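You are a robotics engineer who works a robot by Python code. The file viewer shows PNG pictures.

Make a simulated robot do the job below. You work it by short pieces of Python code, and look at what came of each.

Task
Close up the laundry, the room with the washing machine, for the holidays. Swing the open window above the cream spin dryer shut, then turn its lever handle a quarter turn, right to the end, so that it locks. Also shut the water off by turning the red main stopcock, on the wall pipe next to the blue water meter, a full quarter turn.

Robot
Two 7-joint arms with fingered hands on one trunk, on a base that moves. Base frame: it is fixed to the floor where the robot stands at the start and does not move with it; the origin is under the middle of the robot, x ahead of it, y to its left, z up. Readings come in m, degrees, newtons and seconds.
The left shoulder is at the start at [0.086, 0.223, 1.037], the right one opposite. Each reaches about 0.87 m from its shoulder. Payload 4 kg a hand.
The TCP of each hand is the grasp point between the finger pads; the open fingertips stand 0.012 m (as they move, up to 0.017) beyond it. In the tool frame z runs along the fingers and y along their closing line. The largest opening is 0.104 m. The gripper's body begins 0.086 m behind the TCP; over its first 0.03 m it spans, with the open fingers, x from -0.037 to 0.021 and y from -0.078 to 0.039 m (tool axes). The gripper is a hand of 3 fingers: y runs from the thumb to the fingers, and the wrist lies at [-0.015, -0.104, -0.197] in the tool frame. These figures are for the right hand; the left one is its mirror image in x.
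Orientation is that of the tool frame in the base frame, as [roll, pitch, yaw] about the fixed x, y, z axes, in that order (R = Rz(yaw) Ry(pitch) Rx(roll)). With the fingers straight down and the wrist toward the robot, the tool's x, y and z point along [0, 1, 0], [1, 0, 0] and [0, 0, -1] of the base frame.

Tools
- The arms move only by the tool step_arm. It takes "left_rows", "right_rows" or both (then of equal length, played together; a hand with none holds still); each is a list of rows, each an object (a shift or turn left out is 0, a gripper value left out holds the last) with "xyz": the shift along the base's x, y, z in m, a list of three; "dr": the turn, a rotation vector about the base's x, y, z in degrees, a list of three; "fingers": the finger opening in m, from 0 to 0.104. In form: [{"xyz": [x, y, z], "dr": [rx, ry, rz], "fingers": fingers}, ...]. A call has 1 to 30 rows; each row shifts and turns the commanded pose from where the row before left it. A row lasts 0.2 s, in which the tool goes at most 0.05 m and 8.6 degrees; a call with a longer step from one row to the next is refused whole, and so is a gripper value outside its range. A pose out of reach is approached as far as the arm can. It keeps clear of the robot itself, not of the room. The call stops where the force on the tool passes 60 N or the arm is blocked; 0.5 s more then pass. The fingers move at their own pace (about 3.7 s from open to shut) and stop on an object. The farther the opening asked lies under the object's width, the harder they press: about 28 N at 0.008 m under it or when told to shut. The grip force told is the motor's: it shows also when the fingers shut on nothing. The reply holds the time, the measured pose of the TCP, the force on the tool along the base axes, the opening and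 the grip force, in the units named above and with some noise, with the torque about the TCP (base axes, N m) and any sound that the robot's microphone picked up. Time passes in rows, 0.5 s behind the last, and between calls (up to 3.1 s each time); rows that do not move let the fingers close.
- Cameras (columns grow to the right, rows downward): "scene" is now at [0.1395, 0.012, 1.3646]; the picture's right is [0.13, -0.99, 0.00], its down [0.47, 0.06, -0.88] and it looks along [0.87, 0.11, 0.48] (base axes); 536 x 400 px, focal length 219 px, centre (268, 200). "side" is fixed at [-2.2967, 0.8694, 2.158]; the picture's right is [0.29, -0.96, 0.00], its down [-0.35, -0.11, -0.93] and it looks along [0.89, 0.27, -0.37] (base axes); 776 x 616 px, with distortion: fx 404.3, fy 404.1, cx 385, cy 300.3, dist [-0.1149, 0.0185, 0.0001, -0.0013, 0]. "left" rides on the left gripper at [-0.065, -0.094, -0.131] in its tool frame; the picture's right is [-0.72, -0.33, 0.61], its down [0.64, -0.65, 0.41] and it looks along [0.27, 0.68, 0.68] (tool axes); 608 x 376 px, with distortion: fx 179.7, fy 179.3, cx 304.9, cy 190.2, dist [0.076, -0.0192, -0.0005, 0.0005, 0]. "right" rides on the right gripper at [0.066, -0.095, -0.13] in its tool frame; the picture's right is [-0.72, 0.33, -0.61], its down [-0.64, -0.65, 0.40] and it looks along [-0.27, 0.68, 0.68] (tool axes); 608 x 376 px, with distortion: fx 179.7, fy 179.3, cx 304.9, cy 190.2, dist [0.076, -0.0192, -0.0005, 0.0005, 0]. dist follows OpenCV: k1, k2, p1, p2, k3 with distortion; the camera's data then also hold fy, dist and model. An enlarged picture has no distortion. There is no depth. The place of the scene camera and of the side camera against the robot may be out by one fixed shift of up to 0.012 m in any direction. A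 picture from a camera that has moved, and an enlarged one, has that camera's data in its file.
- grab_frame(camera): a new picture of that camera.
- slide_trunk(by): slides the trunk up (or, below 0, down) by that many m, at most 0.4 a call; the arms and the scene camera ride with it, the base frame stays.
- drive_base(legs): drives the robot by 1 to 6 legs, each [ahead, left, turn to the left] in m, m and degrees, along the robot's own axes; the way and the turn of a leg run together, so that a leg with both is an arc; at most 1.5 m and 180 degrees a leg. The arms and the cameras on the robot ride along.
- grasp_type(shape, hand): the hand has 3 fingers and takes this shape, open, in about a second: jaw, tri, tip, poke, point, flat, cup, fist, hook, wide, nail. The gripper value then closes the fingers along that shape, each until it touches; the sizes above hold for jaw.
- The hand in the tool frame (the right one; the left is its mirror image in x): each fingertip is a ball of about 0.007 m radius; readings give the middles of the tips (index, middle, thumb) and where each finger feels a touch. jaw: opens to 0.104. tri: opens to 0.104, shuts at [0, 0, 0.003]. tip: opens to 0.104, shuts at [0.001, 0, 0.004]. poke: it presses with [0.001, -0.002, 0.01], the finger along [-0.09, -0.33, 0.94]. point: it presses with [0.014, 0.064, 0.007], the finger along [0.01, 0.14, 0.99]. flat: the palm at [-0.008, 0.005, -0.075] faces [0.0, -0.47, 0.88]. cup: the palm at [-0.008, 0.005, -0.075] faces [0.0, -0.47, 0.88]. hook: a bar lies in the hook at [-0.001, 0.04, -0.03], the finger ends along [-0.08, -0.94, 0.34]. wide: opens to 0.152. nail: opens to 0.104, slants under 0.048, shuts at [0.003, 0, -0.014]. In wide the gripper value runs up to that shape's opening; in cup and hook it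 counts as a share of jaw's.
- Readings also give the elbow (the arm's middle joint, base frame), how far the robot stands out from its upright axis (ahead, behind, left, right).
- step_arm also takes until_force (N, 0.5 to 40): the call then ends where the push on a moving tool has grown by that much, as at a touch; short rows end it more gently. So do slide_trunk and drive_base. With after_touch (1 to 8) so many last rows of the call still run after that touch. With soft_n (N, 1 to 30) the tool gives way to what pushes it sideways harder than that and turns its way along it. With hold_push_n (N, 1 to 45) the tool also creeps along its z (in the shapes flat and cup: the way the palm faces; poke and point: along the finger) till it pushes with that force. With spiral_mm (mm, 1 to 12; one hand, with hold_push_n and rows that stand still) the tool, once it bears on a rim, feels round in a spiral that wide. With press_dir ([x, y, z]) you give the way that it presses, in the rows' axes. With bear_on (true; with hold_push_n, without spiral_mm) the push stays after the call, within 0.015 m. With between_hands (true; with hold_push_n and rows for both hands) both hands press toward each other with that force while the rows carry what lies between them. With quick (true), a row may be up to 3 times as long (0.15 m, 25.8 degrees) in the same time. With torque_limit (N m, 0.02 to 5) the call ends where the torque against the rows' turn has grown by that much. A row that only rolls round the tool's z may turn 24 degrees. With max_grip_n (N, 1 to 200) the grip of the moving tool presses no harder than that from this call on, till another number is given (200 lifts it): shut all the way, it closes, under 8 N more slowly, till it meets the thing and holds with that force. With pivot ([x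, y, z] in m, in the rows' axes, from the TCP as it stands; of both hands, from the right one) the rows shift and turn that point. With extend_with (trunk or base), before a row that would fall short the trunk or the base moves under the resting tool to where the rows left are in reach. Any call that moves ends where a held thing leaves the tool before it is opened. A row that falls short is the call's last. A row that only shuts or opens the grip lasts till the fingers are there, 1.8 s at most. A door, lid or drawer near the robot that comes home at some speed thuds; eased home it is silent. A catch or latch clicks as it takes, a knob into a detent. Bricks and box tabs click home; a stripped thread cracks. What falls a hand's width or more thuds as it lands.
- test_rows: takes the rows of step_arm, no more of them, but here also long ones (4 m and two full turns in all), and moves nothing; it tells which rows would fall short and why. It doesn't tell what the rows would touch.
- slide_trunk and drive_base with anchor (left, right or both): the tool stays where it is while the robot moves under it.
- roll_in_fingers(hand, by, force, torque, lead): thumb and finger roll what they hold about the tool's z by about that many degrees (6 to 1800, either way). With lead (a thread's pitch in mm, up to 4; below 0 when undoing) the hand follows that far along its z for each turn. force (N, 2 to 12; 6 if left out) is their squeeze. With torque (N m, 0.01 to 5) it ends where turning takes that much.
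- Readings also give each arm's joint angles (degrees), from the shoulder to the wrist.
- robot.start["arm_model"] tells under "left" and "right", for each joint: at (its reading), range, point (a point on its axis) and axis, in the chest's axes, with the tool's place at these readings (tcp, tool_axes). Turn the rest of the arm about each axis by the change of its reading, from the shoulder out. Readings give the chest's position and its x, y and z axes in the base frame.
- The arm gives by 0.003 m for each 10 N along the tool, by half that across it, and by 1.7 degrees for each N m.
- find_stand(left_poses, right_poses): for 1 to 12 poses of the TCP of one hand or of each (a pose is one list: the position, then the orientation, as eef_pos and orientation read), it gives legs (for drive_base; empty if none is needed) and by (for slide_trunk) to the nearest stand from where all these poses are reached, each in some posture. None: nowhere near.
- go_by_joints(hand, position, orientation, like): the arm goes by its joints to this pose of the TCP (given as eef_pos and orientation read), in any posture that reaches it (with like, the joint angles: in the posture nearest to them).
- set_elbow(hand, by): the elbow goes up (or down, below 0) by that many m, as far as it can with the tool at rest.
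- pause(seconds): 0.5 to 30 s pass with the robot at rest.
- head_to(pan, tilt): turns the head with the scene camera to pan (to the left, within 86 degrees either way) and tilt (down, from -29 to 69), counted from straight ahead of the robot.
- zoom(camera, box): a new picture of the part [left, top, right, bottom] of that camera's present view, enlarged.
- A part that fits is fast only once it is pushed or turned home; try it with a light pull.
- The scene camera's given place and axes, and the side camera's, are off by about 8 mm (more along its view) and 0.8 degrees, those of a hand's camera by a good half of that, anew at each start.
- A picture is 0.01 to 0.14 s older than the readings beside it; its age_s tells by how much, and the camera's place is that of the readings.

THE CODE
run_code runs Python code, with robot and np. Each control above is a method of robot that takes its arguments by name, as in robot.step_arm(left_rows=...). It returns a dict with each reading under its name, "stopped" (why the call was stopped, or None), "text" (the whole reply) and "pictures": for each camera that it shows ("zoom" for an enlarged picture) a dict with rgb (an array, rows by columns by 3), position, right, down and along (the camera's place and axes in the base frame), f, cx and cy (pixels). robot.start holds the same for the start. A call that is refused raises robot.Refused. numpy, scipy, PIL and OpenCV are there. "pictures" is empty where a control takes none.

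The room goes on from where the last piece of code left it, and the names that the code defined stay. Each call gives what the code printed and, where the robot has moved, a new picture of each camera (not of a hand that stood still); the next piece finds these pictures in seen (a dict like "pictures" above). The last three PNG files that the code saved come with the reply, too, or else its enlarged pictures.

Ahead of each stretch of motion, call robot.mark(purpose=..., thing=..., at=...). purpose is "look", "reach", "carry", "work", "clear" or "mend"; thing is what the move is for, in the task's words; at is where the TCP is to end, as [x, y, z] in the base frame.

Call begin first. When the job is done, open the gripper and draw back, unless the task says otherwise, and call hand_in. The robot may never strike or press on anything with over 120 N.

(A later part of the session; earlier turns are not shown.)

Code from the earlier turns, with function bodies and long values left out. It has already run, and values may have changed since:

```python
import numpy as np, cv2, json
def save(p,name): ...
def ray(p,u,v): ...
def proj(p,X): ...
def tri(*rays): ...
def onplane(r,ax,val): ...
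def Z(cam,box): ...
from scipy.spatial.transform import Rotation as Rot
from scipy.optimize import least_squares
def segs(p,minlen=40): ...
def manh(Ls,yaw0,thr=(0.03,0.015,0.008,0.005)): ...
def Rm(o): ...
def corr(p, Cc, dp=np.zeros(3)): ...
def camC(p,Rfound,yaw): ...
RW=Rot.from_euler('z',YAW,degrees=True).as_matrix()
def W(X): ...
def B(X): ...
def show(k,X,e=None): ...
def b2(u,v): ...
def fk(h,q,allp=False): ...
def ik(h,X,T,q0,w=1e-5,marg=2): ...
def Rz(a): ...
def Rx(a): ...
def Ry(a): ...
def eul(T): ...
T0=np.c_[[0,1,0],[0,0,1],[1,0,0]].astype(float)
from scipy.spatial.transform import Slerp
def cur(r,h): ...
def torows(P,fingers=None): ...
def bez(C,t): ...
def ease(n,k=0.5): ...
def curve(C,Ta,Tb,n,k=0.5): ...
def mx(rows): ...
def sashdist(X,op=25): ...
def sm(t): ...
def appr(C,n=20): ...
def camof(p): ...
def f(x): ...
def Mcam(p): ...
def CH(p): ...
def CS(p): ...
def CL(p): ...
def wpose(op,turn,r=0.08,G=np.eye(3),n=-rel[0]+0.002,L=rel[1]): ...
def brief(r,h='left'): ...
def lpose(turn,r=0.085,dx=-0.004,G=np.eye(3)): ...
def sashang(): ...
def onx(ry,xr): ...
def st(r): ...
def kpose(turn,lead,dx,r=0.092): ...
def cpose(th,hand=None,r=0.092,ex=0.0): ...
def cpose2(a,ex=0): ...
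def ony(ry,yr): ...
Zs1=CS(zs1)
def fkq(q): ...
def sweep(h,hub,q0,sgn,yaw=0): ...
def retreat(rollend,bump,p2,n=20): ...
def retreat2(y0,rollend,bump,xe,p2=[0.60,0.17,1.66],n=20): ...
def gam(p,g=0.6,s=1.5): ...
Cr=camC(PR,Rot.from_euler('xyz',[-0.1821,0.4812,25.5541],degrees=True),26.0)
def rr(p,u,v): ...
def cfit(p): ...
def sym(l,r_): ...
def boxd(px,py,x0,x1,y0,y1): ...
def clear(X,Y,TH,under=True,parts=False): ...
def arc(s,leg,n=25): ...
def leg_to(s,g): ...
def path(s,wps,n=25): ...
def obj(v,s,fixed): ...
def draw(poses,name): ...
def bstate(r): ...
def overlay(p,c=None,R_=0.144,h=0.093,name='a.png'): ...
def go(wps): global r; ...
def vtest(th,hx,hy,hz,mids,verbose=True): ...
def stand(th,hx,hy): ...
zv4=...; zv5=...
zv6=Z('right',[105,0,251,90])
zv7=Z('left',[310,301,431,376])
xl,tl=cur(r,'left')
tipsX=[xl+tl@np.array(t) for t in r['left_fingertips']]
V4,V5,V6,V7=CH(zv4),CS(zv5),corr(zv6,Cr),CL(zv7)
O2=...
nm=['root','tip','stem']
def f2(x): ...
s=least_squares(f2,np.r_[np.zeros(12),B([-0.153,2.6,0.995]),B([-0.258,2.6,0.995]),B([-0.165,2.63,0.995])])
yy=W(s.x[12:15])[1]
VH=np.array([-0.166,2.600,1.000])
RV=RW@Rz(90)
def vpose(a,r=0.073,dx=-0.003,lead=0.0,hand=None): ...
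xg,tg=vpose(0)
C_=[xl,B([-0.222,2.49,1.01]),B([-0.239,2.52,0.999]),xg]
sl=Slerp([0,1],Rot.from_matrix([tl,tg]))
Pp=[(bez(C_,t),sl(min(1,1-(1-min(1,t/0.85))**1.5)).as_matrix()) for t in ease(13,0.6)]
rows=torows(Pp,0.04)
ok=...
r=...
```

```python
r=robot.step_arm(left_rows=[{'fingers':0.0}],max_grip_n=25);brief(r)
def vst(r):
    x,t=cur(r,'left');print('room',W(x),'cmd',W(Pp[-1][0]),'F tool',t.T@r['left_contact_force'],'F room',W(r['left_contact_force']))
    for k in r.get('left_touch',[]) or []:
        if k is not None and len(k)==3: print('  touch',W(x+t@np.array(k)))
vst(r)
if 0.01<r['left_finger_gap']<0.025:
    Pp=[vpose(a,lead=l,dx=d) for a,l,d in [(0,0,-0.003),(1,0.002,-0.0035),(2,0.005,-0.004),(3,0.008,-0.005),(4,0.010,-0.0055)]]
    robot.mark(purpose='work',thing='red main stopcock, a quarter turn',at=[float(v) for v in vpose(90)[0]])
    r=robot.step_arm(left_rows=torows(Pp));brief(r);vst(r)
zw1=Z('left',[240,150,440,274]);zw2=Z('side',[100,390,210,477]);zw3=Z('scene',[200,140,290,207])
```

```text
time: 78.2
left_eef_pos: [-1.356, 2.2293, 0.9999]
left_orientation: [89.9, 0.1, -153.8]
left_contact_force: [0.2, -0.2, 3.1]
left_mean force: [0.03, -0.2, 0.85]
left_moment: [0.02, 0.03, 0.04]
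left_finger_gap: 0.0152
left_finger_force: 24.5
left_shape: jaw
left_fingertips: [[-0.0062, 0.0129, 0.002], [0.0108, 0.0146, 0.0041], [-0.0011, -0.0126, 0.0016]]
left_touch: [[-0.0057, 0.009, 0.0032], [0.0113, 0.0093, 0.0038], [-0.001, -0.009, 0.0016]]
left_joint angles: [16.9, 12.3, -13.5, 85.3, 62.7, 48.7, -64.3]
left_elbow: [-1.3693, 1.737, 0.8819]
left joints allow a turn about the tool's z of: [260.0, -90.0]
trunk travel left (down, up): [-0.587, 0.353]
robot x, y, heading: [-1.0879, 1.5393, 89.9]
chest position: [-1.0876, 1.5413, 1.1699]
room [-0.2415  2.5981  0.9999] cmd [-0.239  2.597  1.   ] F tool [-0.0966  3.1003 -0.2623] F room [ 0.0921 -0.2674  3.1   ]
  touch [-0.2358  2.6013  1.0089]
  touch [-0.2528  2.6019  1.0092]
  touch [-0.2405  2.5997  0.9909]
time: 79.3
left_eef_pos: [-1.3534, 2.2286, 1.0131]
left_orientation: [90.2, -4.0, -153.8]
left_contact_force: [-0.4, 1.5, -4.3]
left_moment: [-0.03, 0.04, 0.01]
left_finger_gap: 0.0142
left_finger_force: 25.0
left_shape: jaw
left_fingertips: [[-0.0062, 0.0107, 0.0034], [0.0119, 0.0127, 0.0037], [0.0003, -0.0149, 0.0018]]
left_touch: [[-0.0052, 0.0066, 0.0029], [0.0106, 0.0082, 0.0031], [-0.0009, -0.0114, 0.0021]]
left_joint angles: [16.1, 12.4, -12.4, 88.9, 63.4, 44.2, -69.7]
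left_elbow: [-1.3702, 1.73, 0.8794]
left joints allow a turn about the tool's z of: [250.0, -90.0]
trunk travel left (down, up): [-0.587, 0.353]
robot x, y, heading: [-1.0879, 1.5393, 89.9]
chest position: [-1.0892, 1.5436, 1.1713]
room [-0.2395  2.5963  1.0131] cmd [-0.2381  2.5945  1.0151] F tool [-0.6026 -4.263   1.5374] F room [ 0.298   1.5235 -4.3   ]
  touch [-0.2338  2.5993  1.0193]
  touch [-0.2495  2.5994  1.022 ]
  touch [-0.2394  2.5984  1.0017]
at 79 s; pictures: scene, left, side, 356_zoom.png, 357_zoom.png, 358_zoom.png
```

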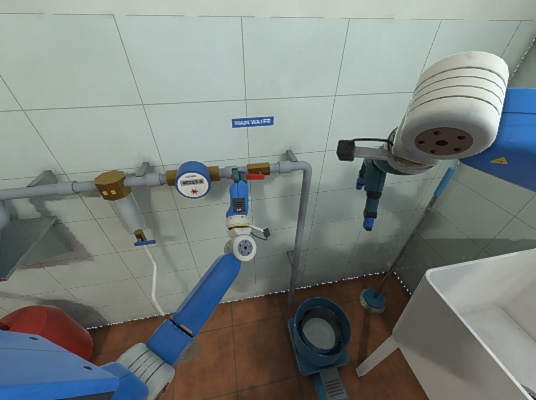

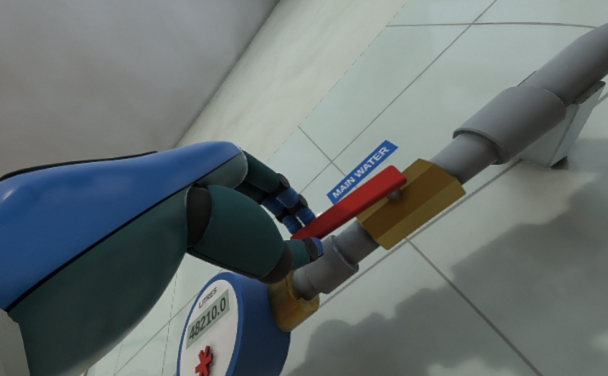

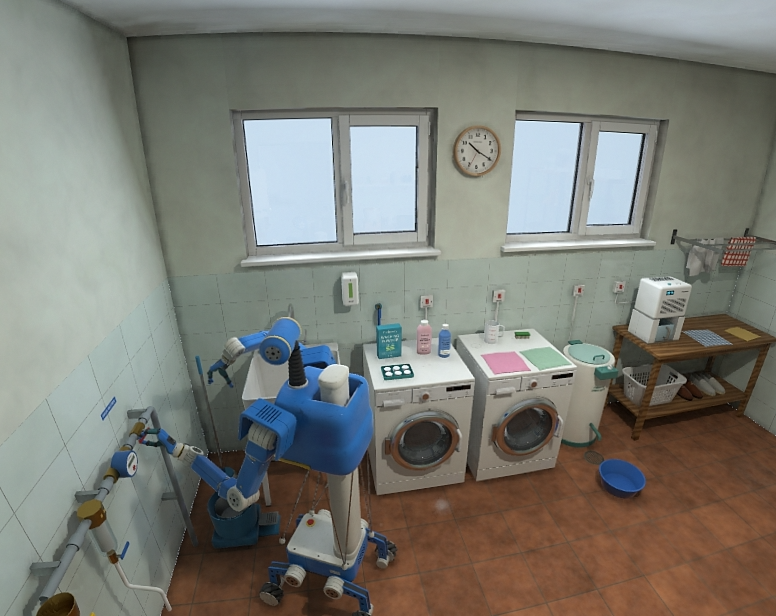

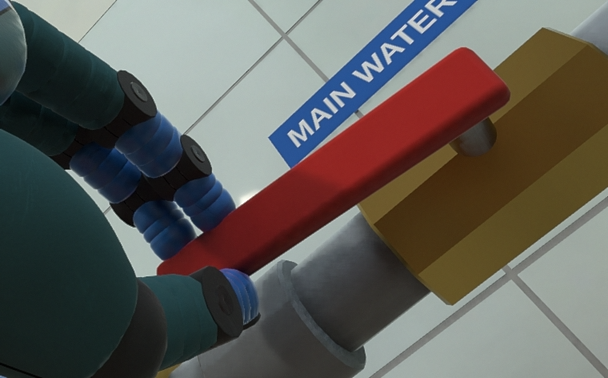

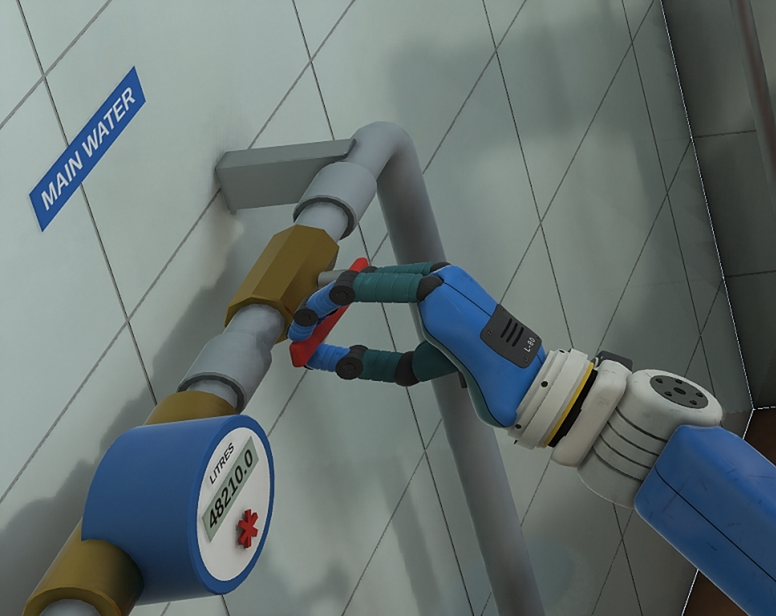

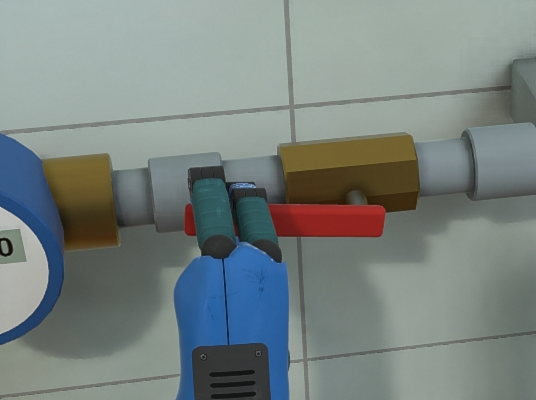

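```python
Pp=[vpose(4,lead=0.010,dx=-0.0055),vpose(9,lead=0.007,dx=-0.0045)]+[vpose(a,lead=0.004,dx=-0.0035) for a in (16,22,29,36,43,50,57,64,70,76,81,85,88,90)]+[vpose(90,lead=l,dx=-0.0035) for l in (0.0065,0.009)]
print(robot.test_rows(left_rows=torows(Pp))['text'].split('\n')[0])
r=robot.step_arm(left_rows=torows(Pp));brief(r);vst(r)
zw1=Z('left',[240,150,440,274]);zw2=Z('side',[100,385,210,472]);zw3=Z('scene',[210,130,300,197])
```

```text
every row is in reach
time: 83.0
left_eef_pos: [-1.2866, 2.2627, 1.0743]
left_orientation: [28.1, -89.9, -91.7]
left_contact_force: [-6.3, -6.8, 2.0]
left_moment: [-0.03, -0.03, 0.0]
left_finger_gap: 0.0135
left_finger_force: 24.9
left_shape: jaw
left_fingertips: [[-0.0065, 0.0106, 0.0032], [0.011, 0.0108, 0.004], [-0.0004, -0.0166, 0.0023]]
left_touch: [[-0.0067, 0.007, 0.0031], [0.0119, 0.0071, 0.0025], [-0.0012, -0.0105, 0.0021]]
left_joint angles: [26.4, 6.8, -0.2, 106.7, 9.2, -41.5, -89.1]
left_elbow: [-1.338, 1.7847, 0.8975]
left joints allow a turn about the tool's z of: [160.0, -70.0]
trunk travel left (down, up): [-0.587, 0.353]
robot x, y, heading: [-1.0881, 1.5393, 89.9]
chest position: [-1.0908, 1.5388, 1.1709]
room [-0.1645  2.5977  1.0743] cmd [-0.157   2.5965  1.073 ] F tool [ 2.0122 -8.6649 -3.2865] F room [-8.6433 -3.3501  2.    ]
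  touch [-0.1575  2.6009  1.0676]
  touch [-0.1574  2.6002  1.0862]
  touch [-0.175   2.5997  1.0731]
at 83 s; pictures: scene, left, side, 362_zoom.png, 363_zoom.png, 364_zoom.png
```

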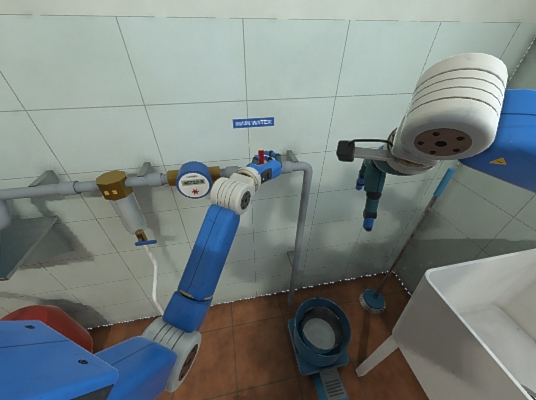

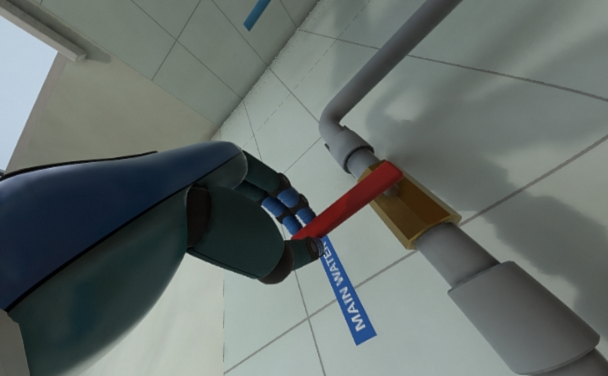

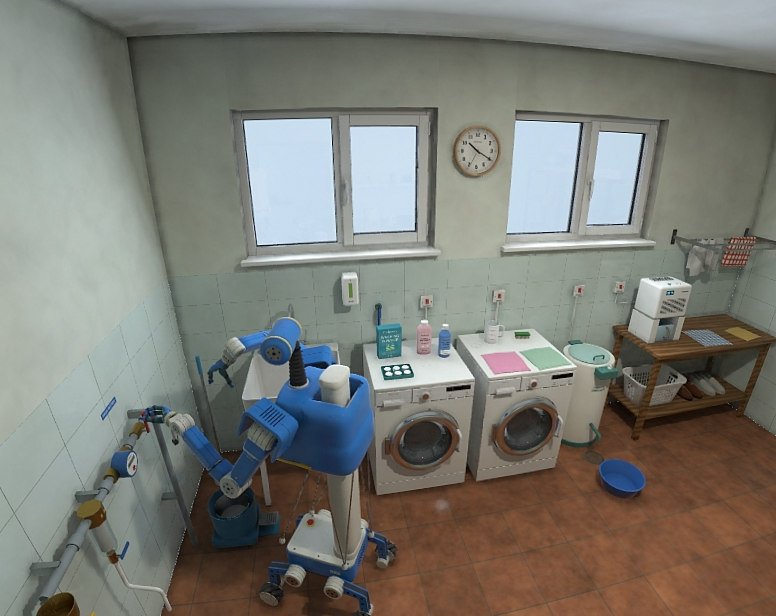

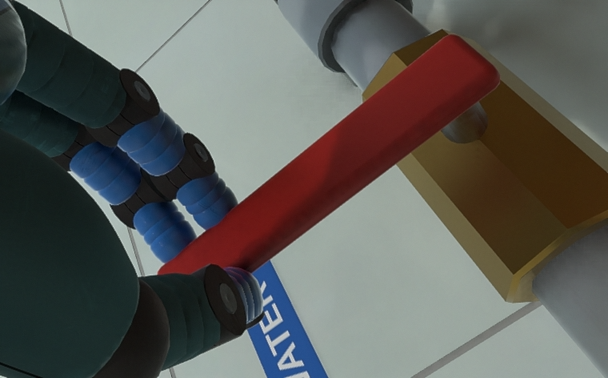

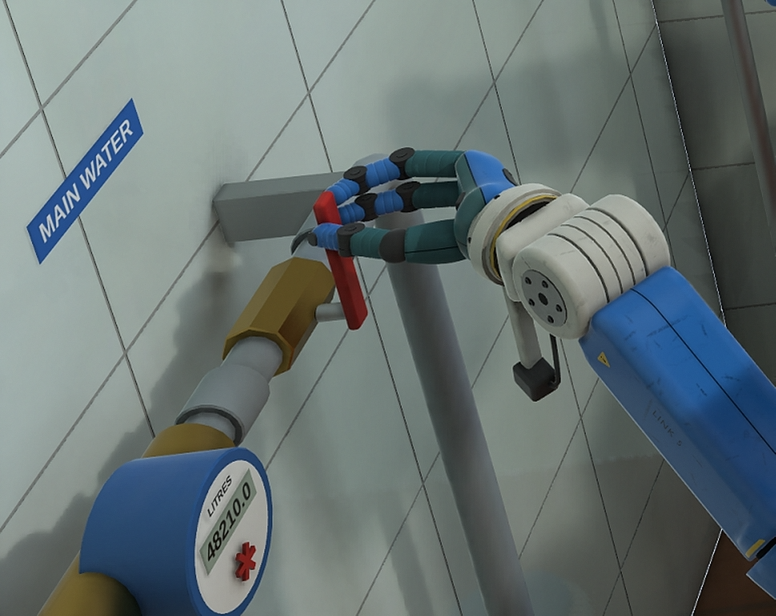

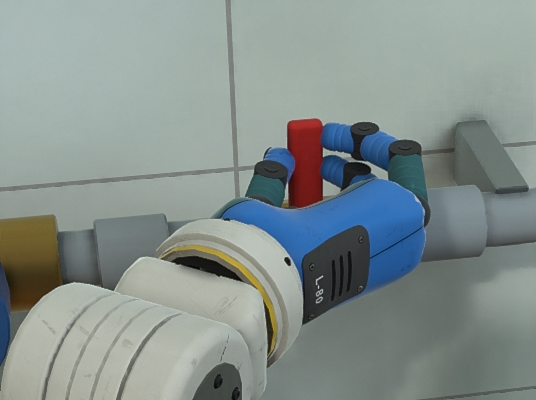

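```python
def leverang(p,y=2.598):
    im=p['rgb'].astype(int);m=((im[...,0]>1.8*im[...,1])&(im[...,0]>1.8*im[...,2])&(im[...,0]>35)&(im[...,1]<1.5*im[...,2]+6)).astype(np.uint8)*255
    m=cv2.GaussianBlur(m,(0,0),1.2);out=[]
    for x1_,y1_,x2_,y2_ in cv2.createLineSegmentDetector().detect(m)[0].reshape(-1,4):
        if np.hypot(x2_-x1_,y2_-y1_)>70:
            a=ony(ray(p,x1_,y1_),y);b=ony(ray(p,x2_,y2_),y)
            if a[2]<b[2]: a,b=b,a
            out.append(round(float(np.degrees(np.arctan2(a[2]-b[2],-(a[0]-b[0])))),1))
    return out
an=leverang(CL(zw1));print(an,leverang(CH(zw3)))
if abs(np.median(an)-90)<1.2:
    Pp=[vpose(90,lead=l,dx=d) for l,d in [(0.009,-0.0035),(0.008,-0.004),(0.005,-0.0045),(0.002,-0.005),(0.0,-0.008)]]
    xs,ts_=Pp[-1];xe2=B([-0.185,2.45,1.085])
    Pp+=curve([xs,xs+B([0,-0.07,0]),xe2],ts_,ts_,7,0.5)[1:]
    rows=torows(Pp,0.07);tx=robot.test_rows(left_rows=rows)['text'].split('\n')[0];print(tx)
    if tx.startswith('every'):
        robot.mark(purpose='clear',thing='red main stopcock',at=[float(v) for v in xe2])
        r=robot.step_arm(left_rows=rows);brief(r);vst(r)
        zx1=Z('left',[260,150,440,262]);zx2=Z('scene',[160,110,320,230]);zx3=Z('side',[490,105,690,264])
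        print(leverang(CL(zx1)),leverang(CH(Z('scene',[220,135,310,202]))))
        save(zx1,'a.png');save(zx2,'b.png');save(zx3,'c.png')
```

```text
[89.7, 90.3] []
every row is in reach
time: 85.7
left_eef_pos: [-1.2415, 2.1215, 1.0835]
left_orientation: [68.6, -89.9, -132.7]
left_contact_force: [-0.4, 0.8, 0.2]
left_moment: [-0.04, 0.01, 0.0]
left_finger_gap: 0.0716
left_finger_force: 0.2
left_shape: jaw
left_fingertips: [[-0.0069, 0.0423, 0.0041], [0.011, 0.0422, 0.0044], [-0.0004, -0.0429, 0.0032]]
left_joint angles: [12.0, 12.8, -15.6, 135.5, -6.5, -54.8, -70.6]
left_elbow: [-1.3736, 1.7049, 0.8713]
left joints allow a turn about the tool's z of: [140.0, -40.0]
trunk travel left (down, up): [-0.587, 0.353]
robot x, y, heading: [-1.0879, 1.5393, 89.9]
chest position: [-1.0866, 1.5415, 1.1712]
room [-0.1858  2.451   1.0835] cmd [-0.185  2.45   1.085] F tool [ 0.1994 -0.0101  0.8945] F room [-0.0088  0.8944  0.2   ]
[89.7, 90.5] [89.7, 90.9]
at 86 s; pictures: scene, left, side, a.png, b.png, c.png
```

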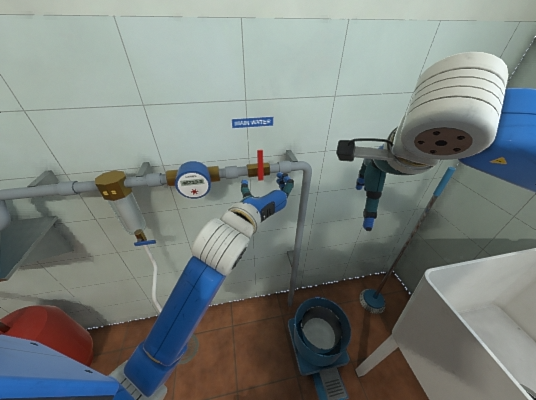

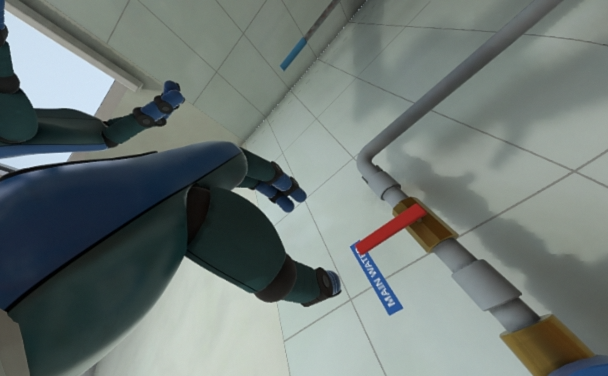

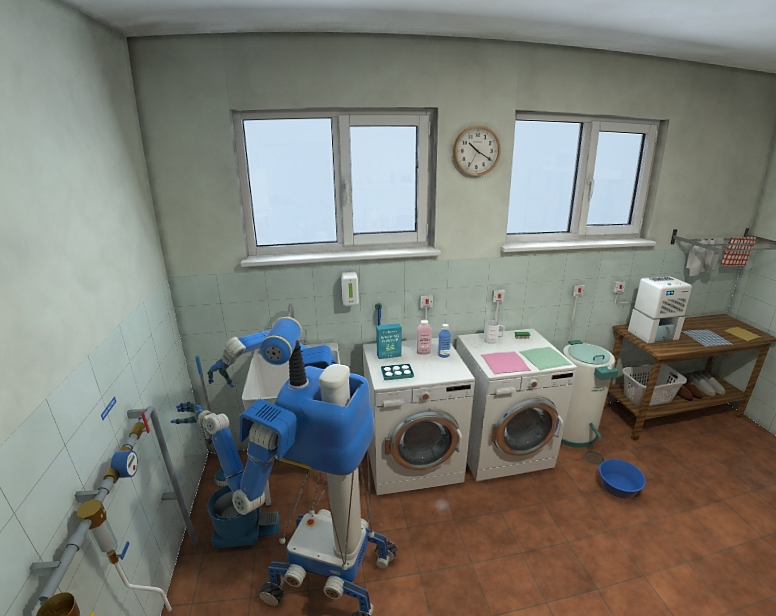

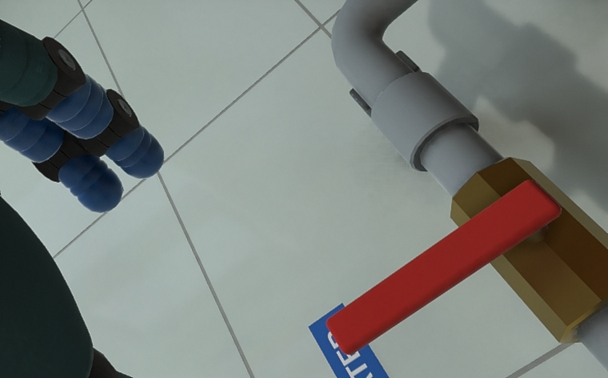

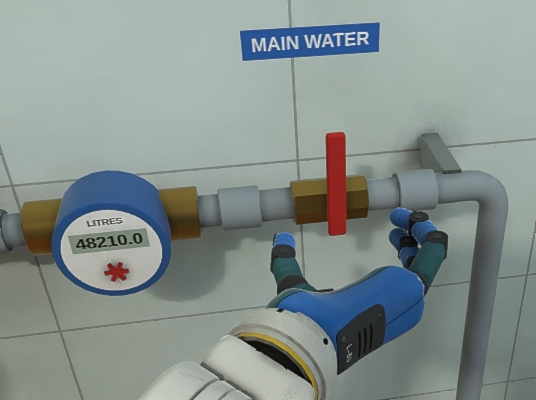

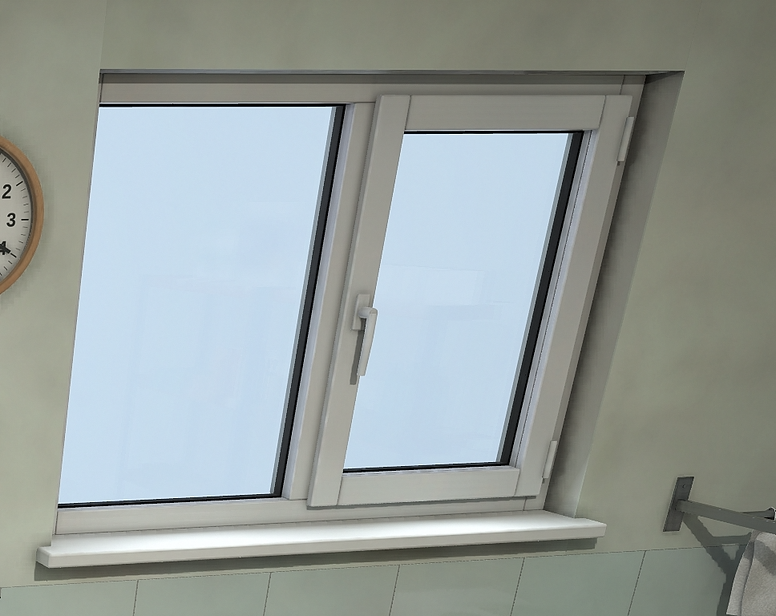

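Request:
hand_in()

```text
Handed in.
```

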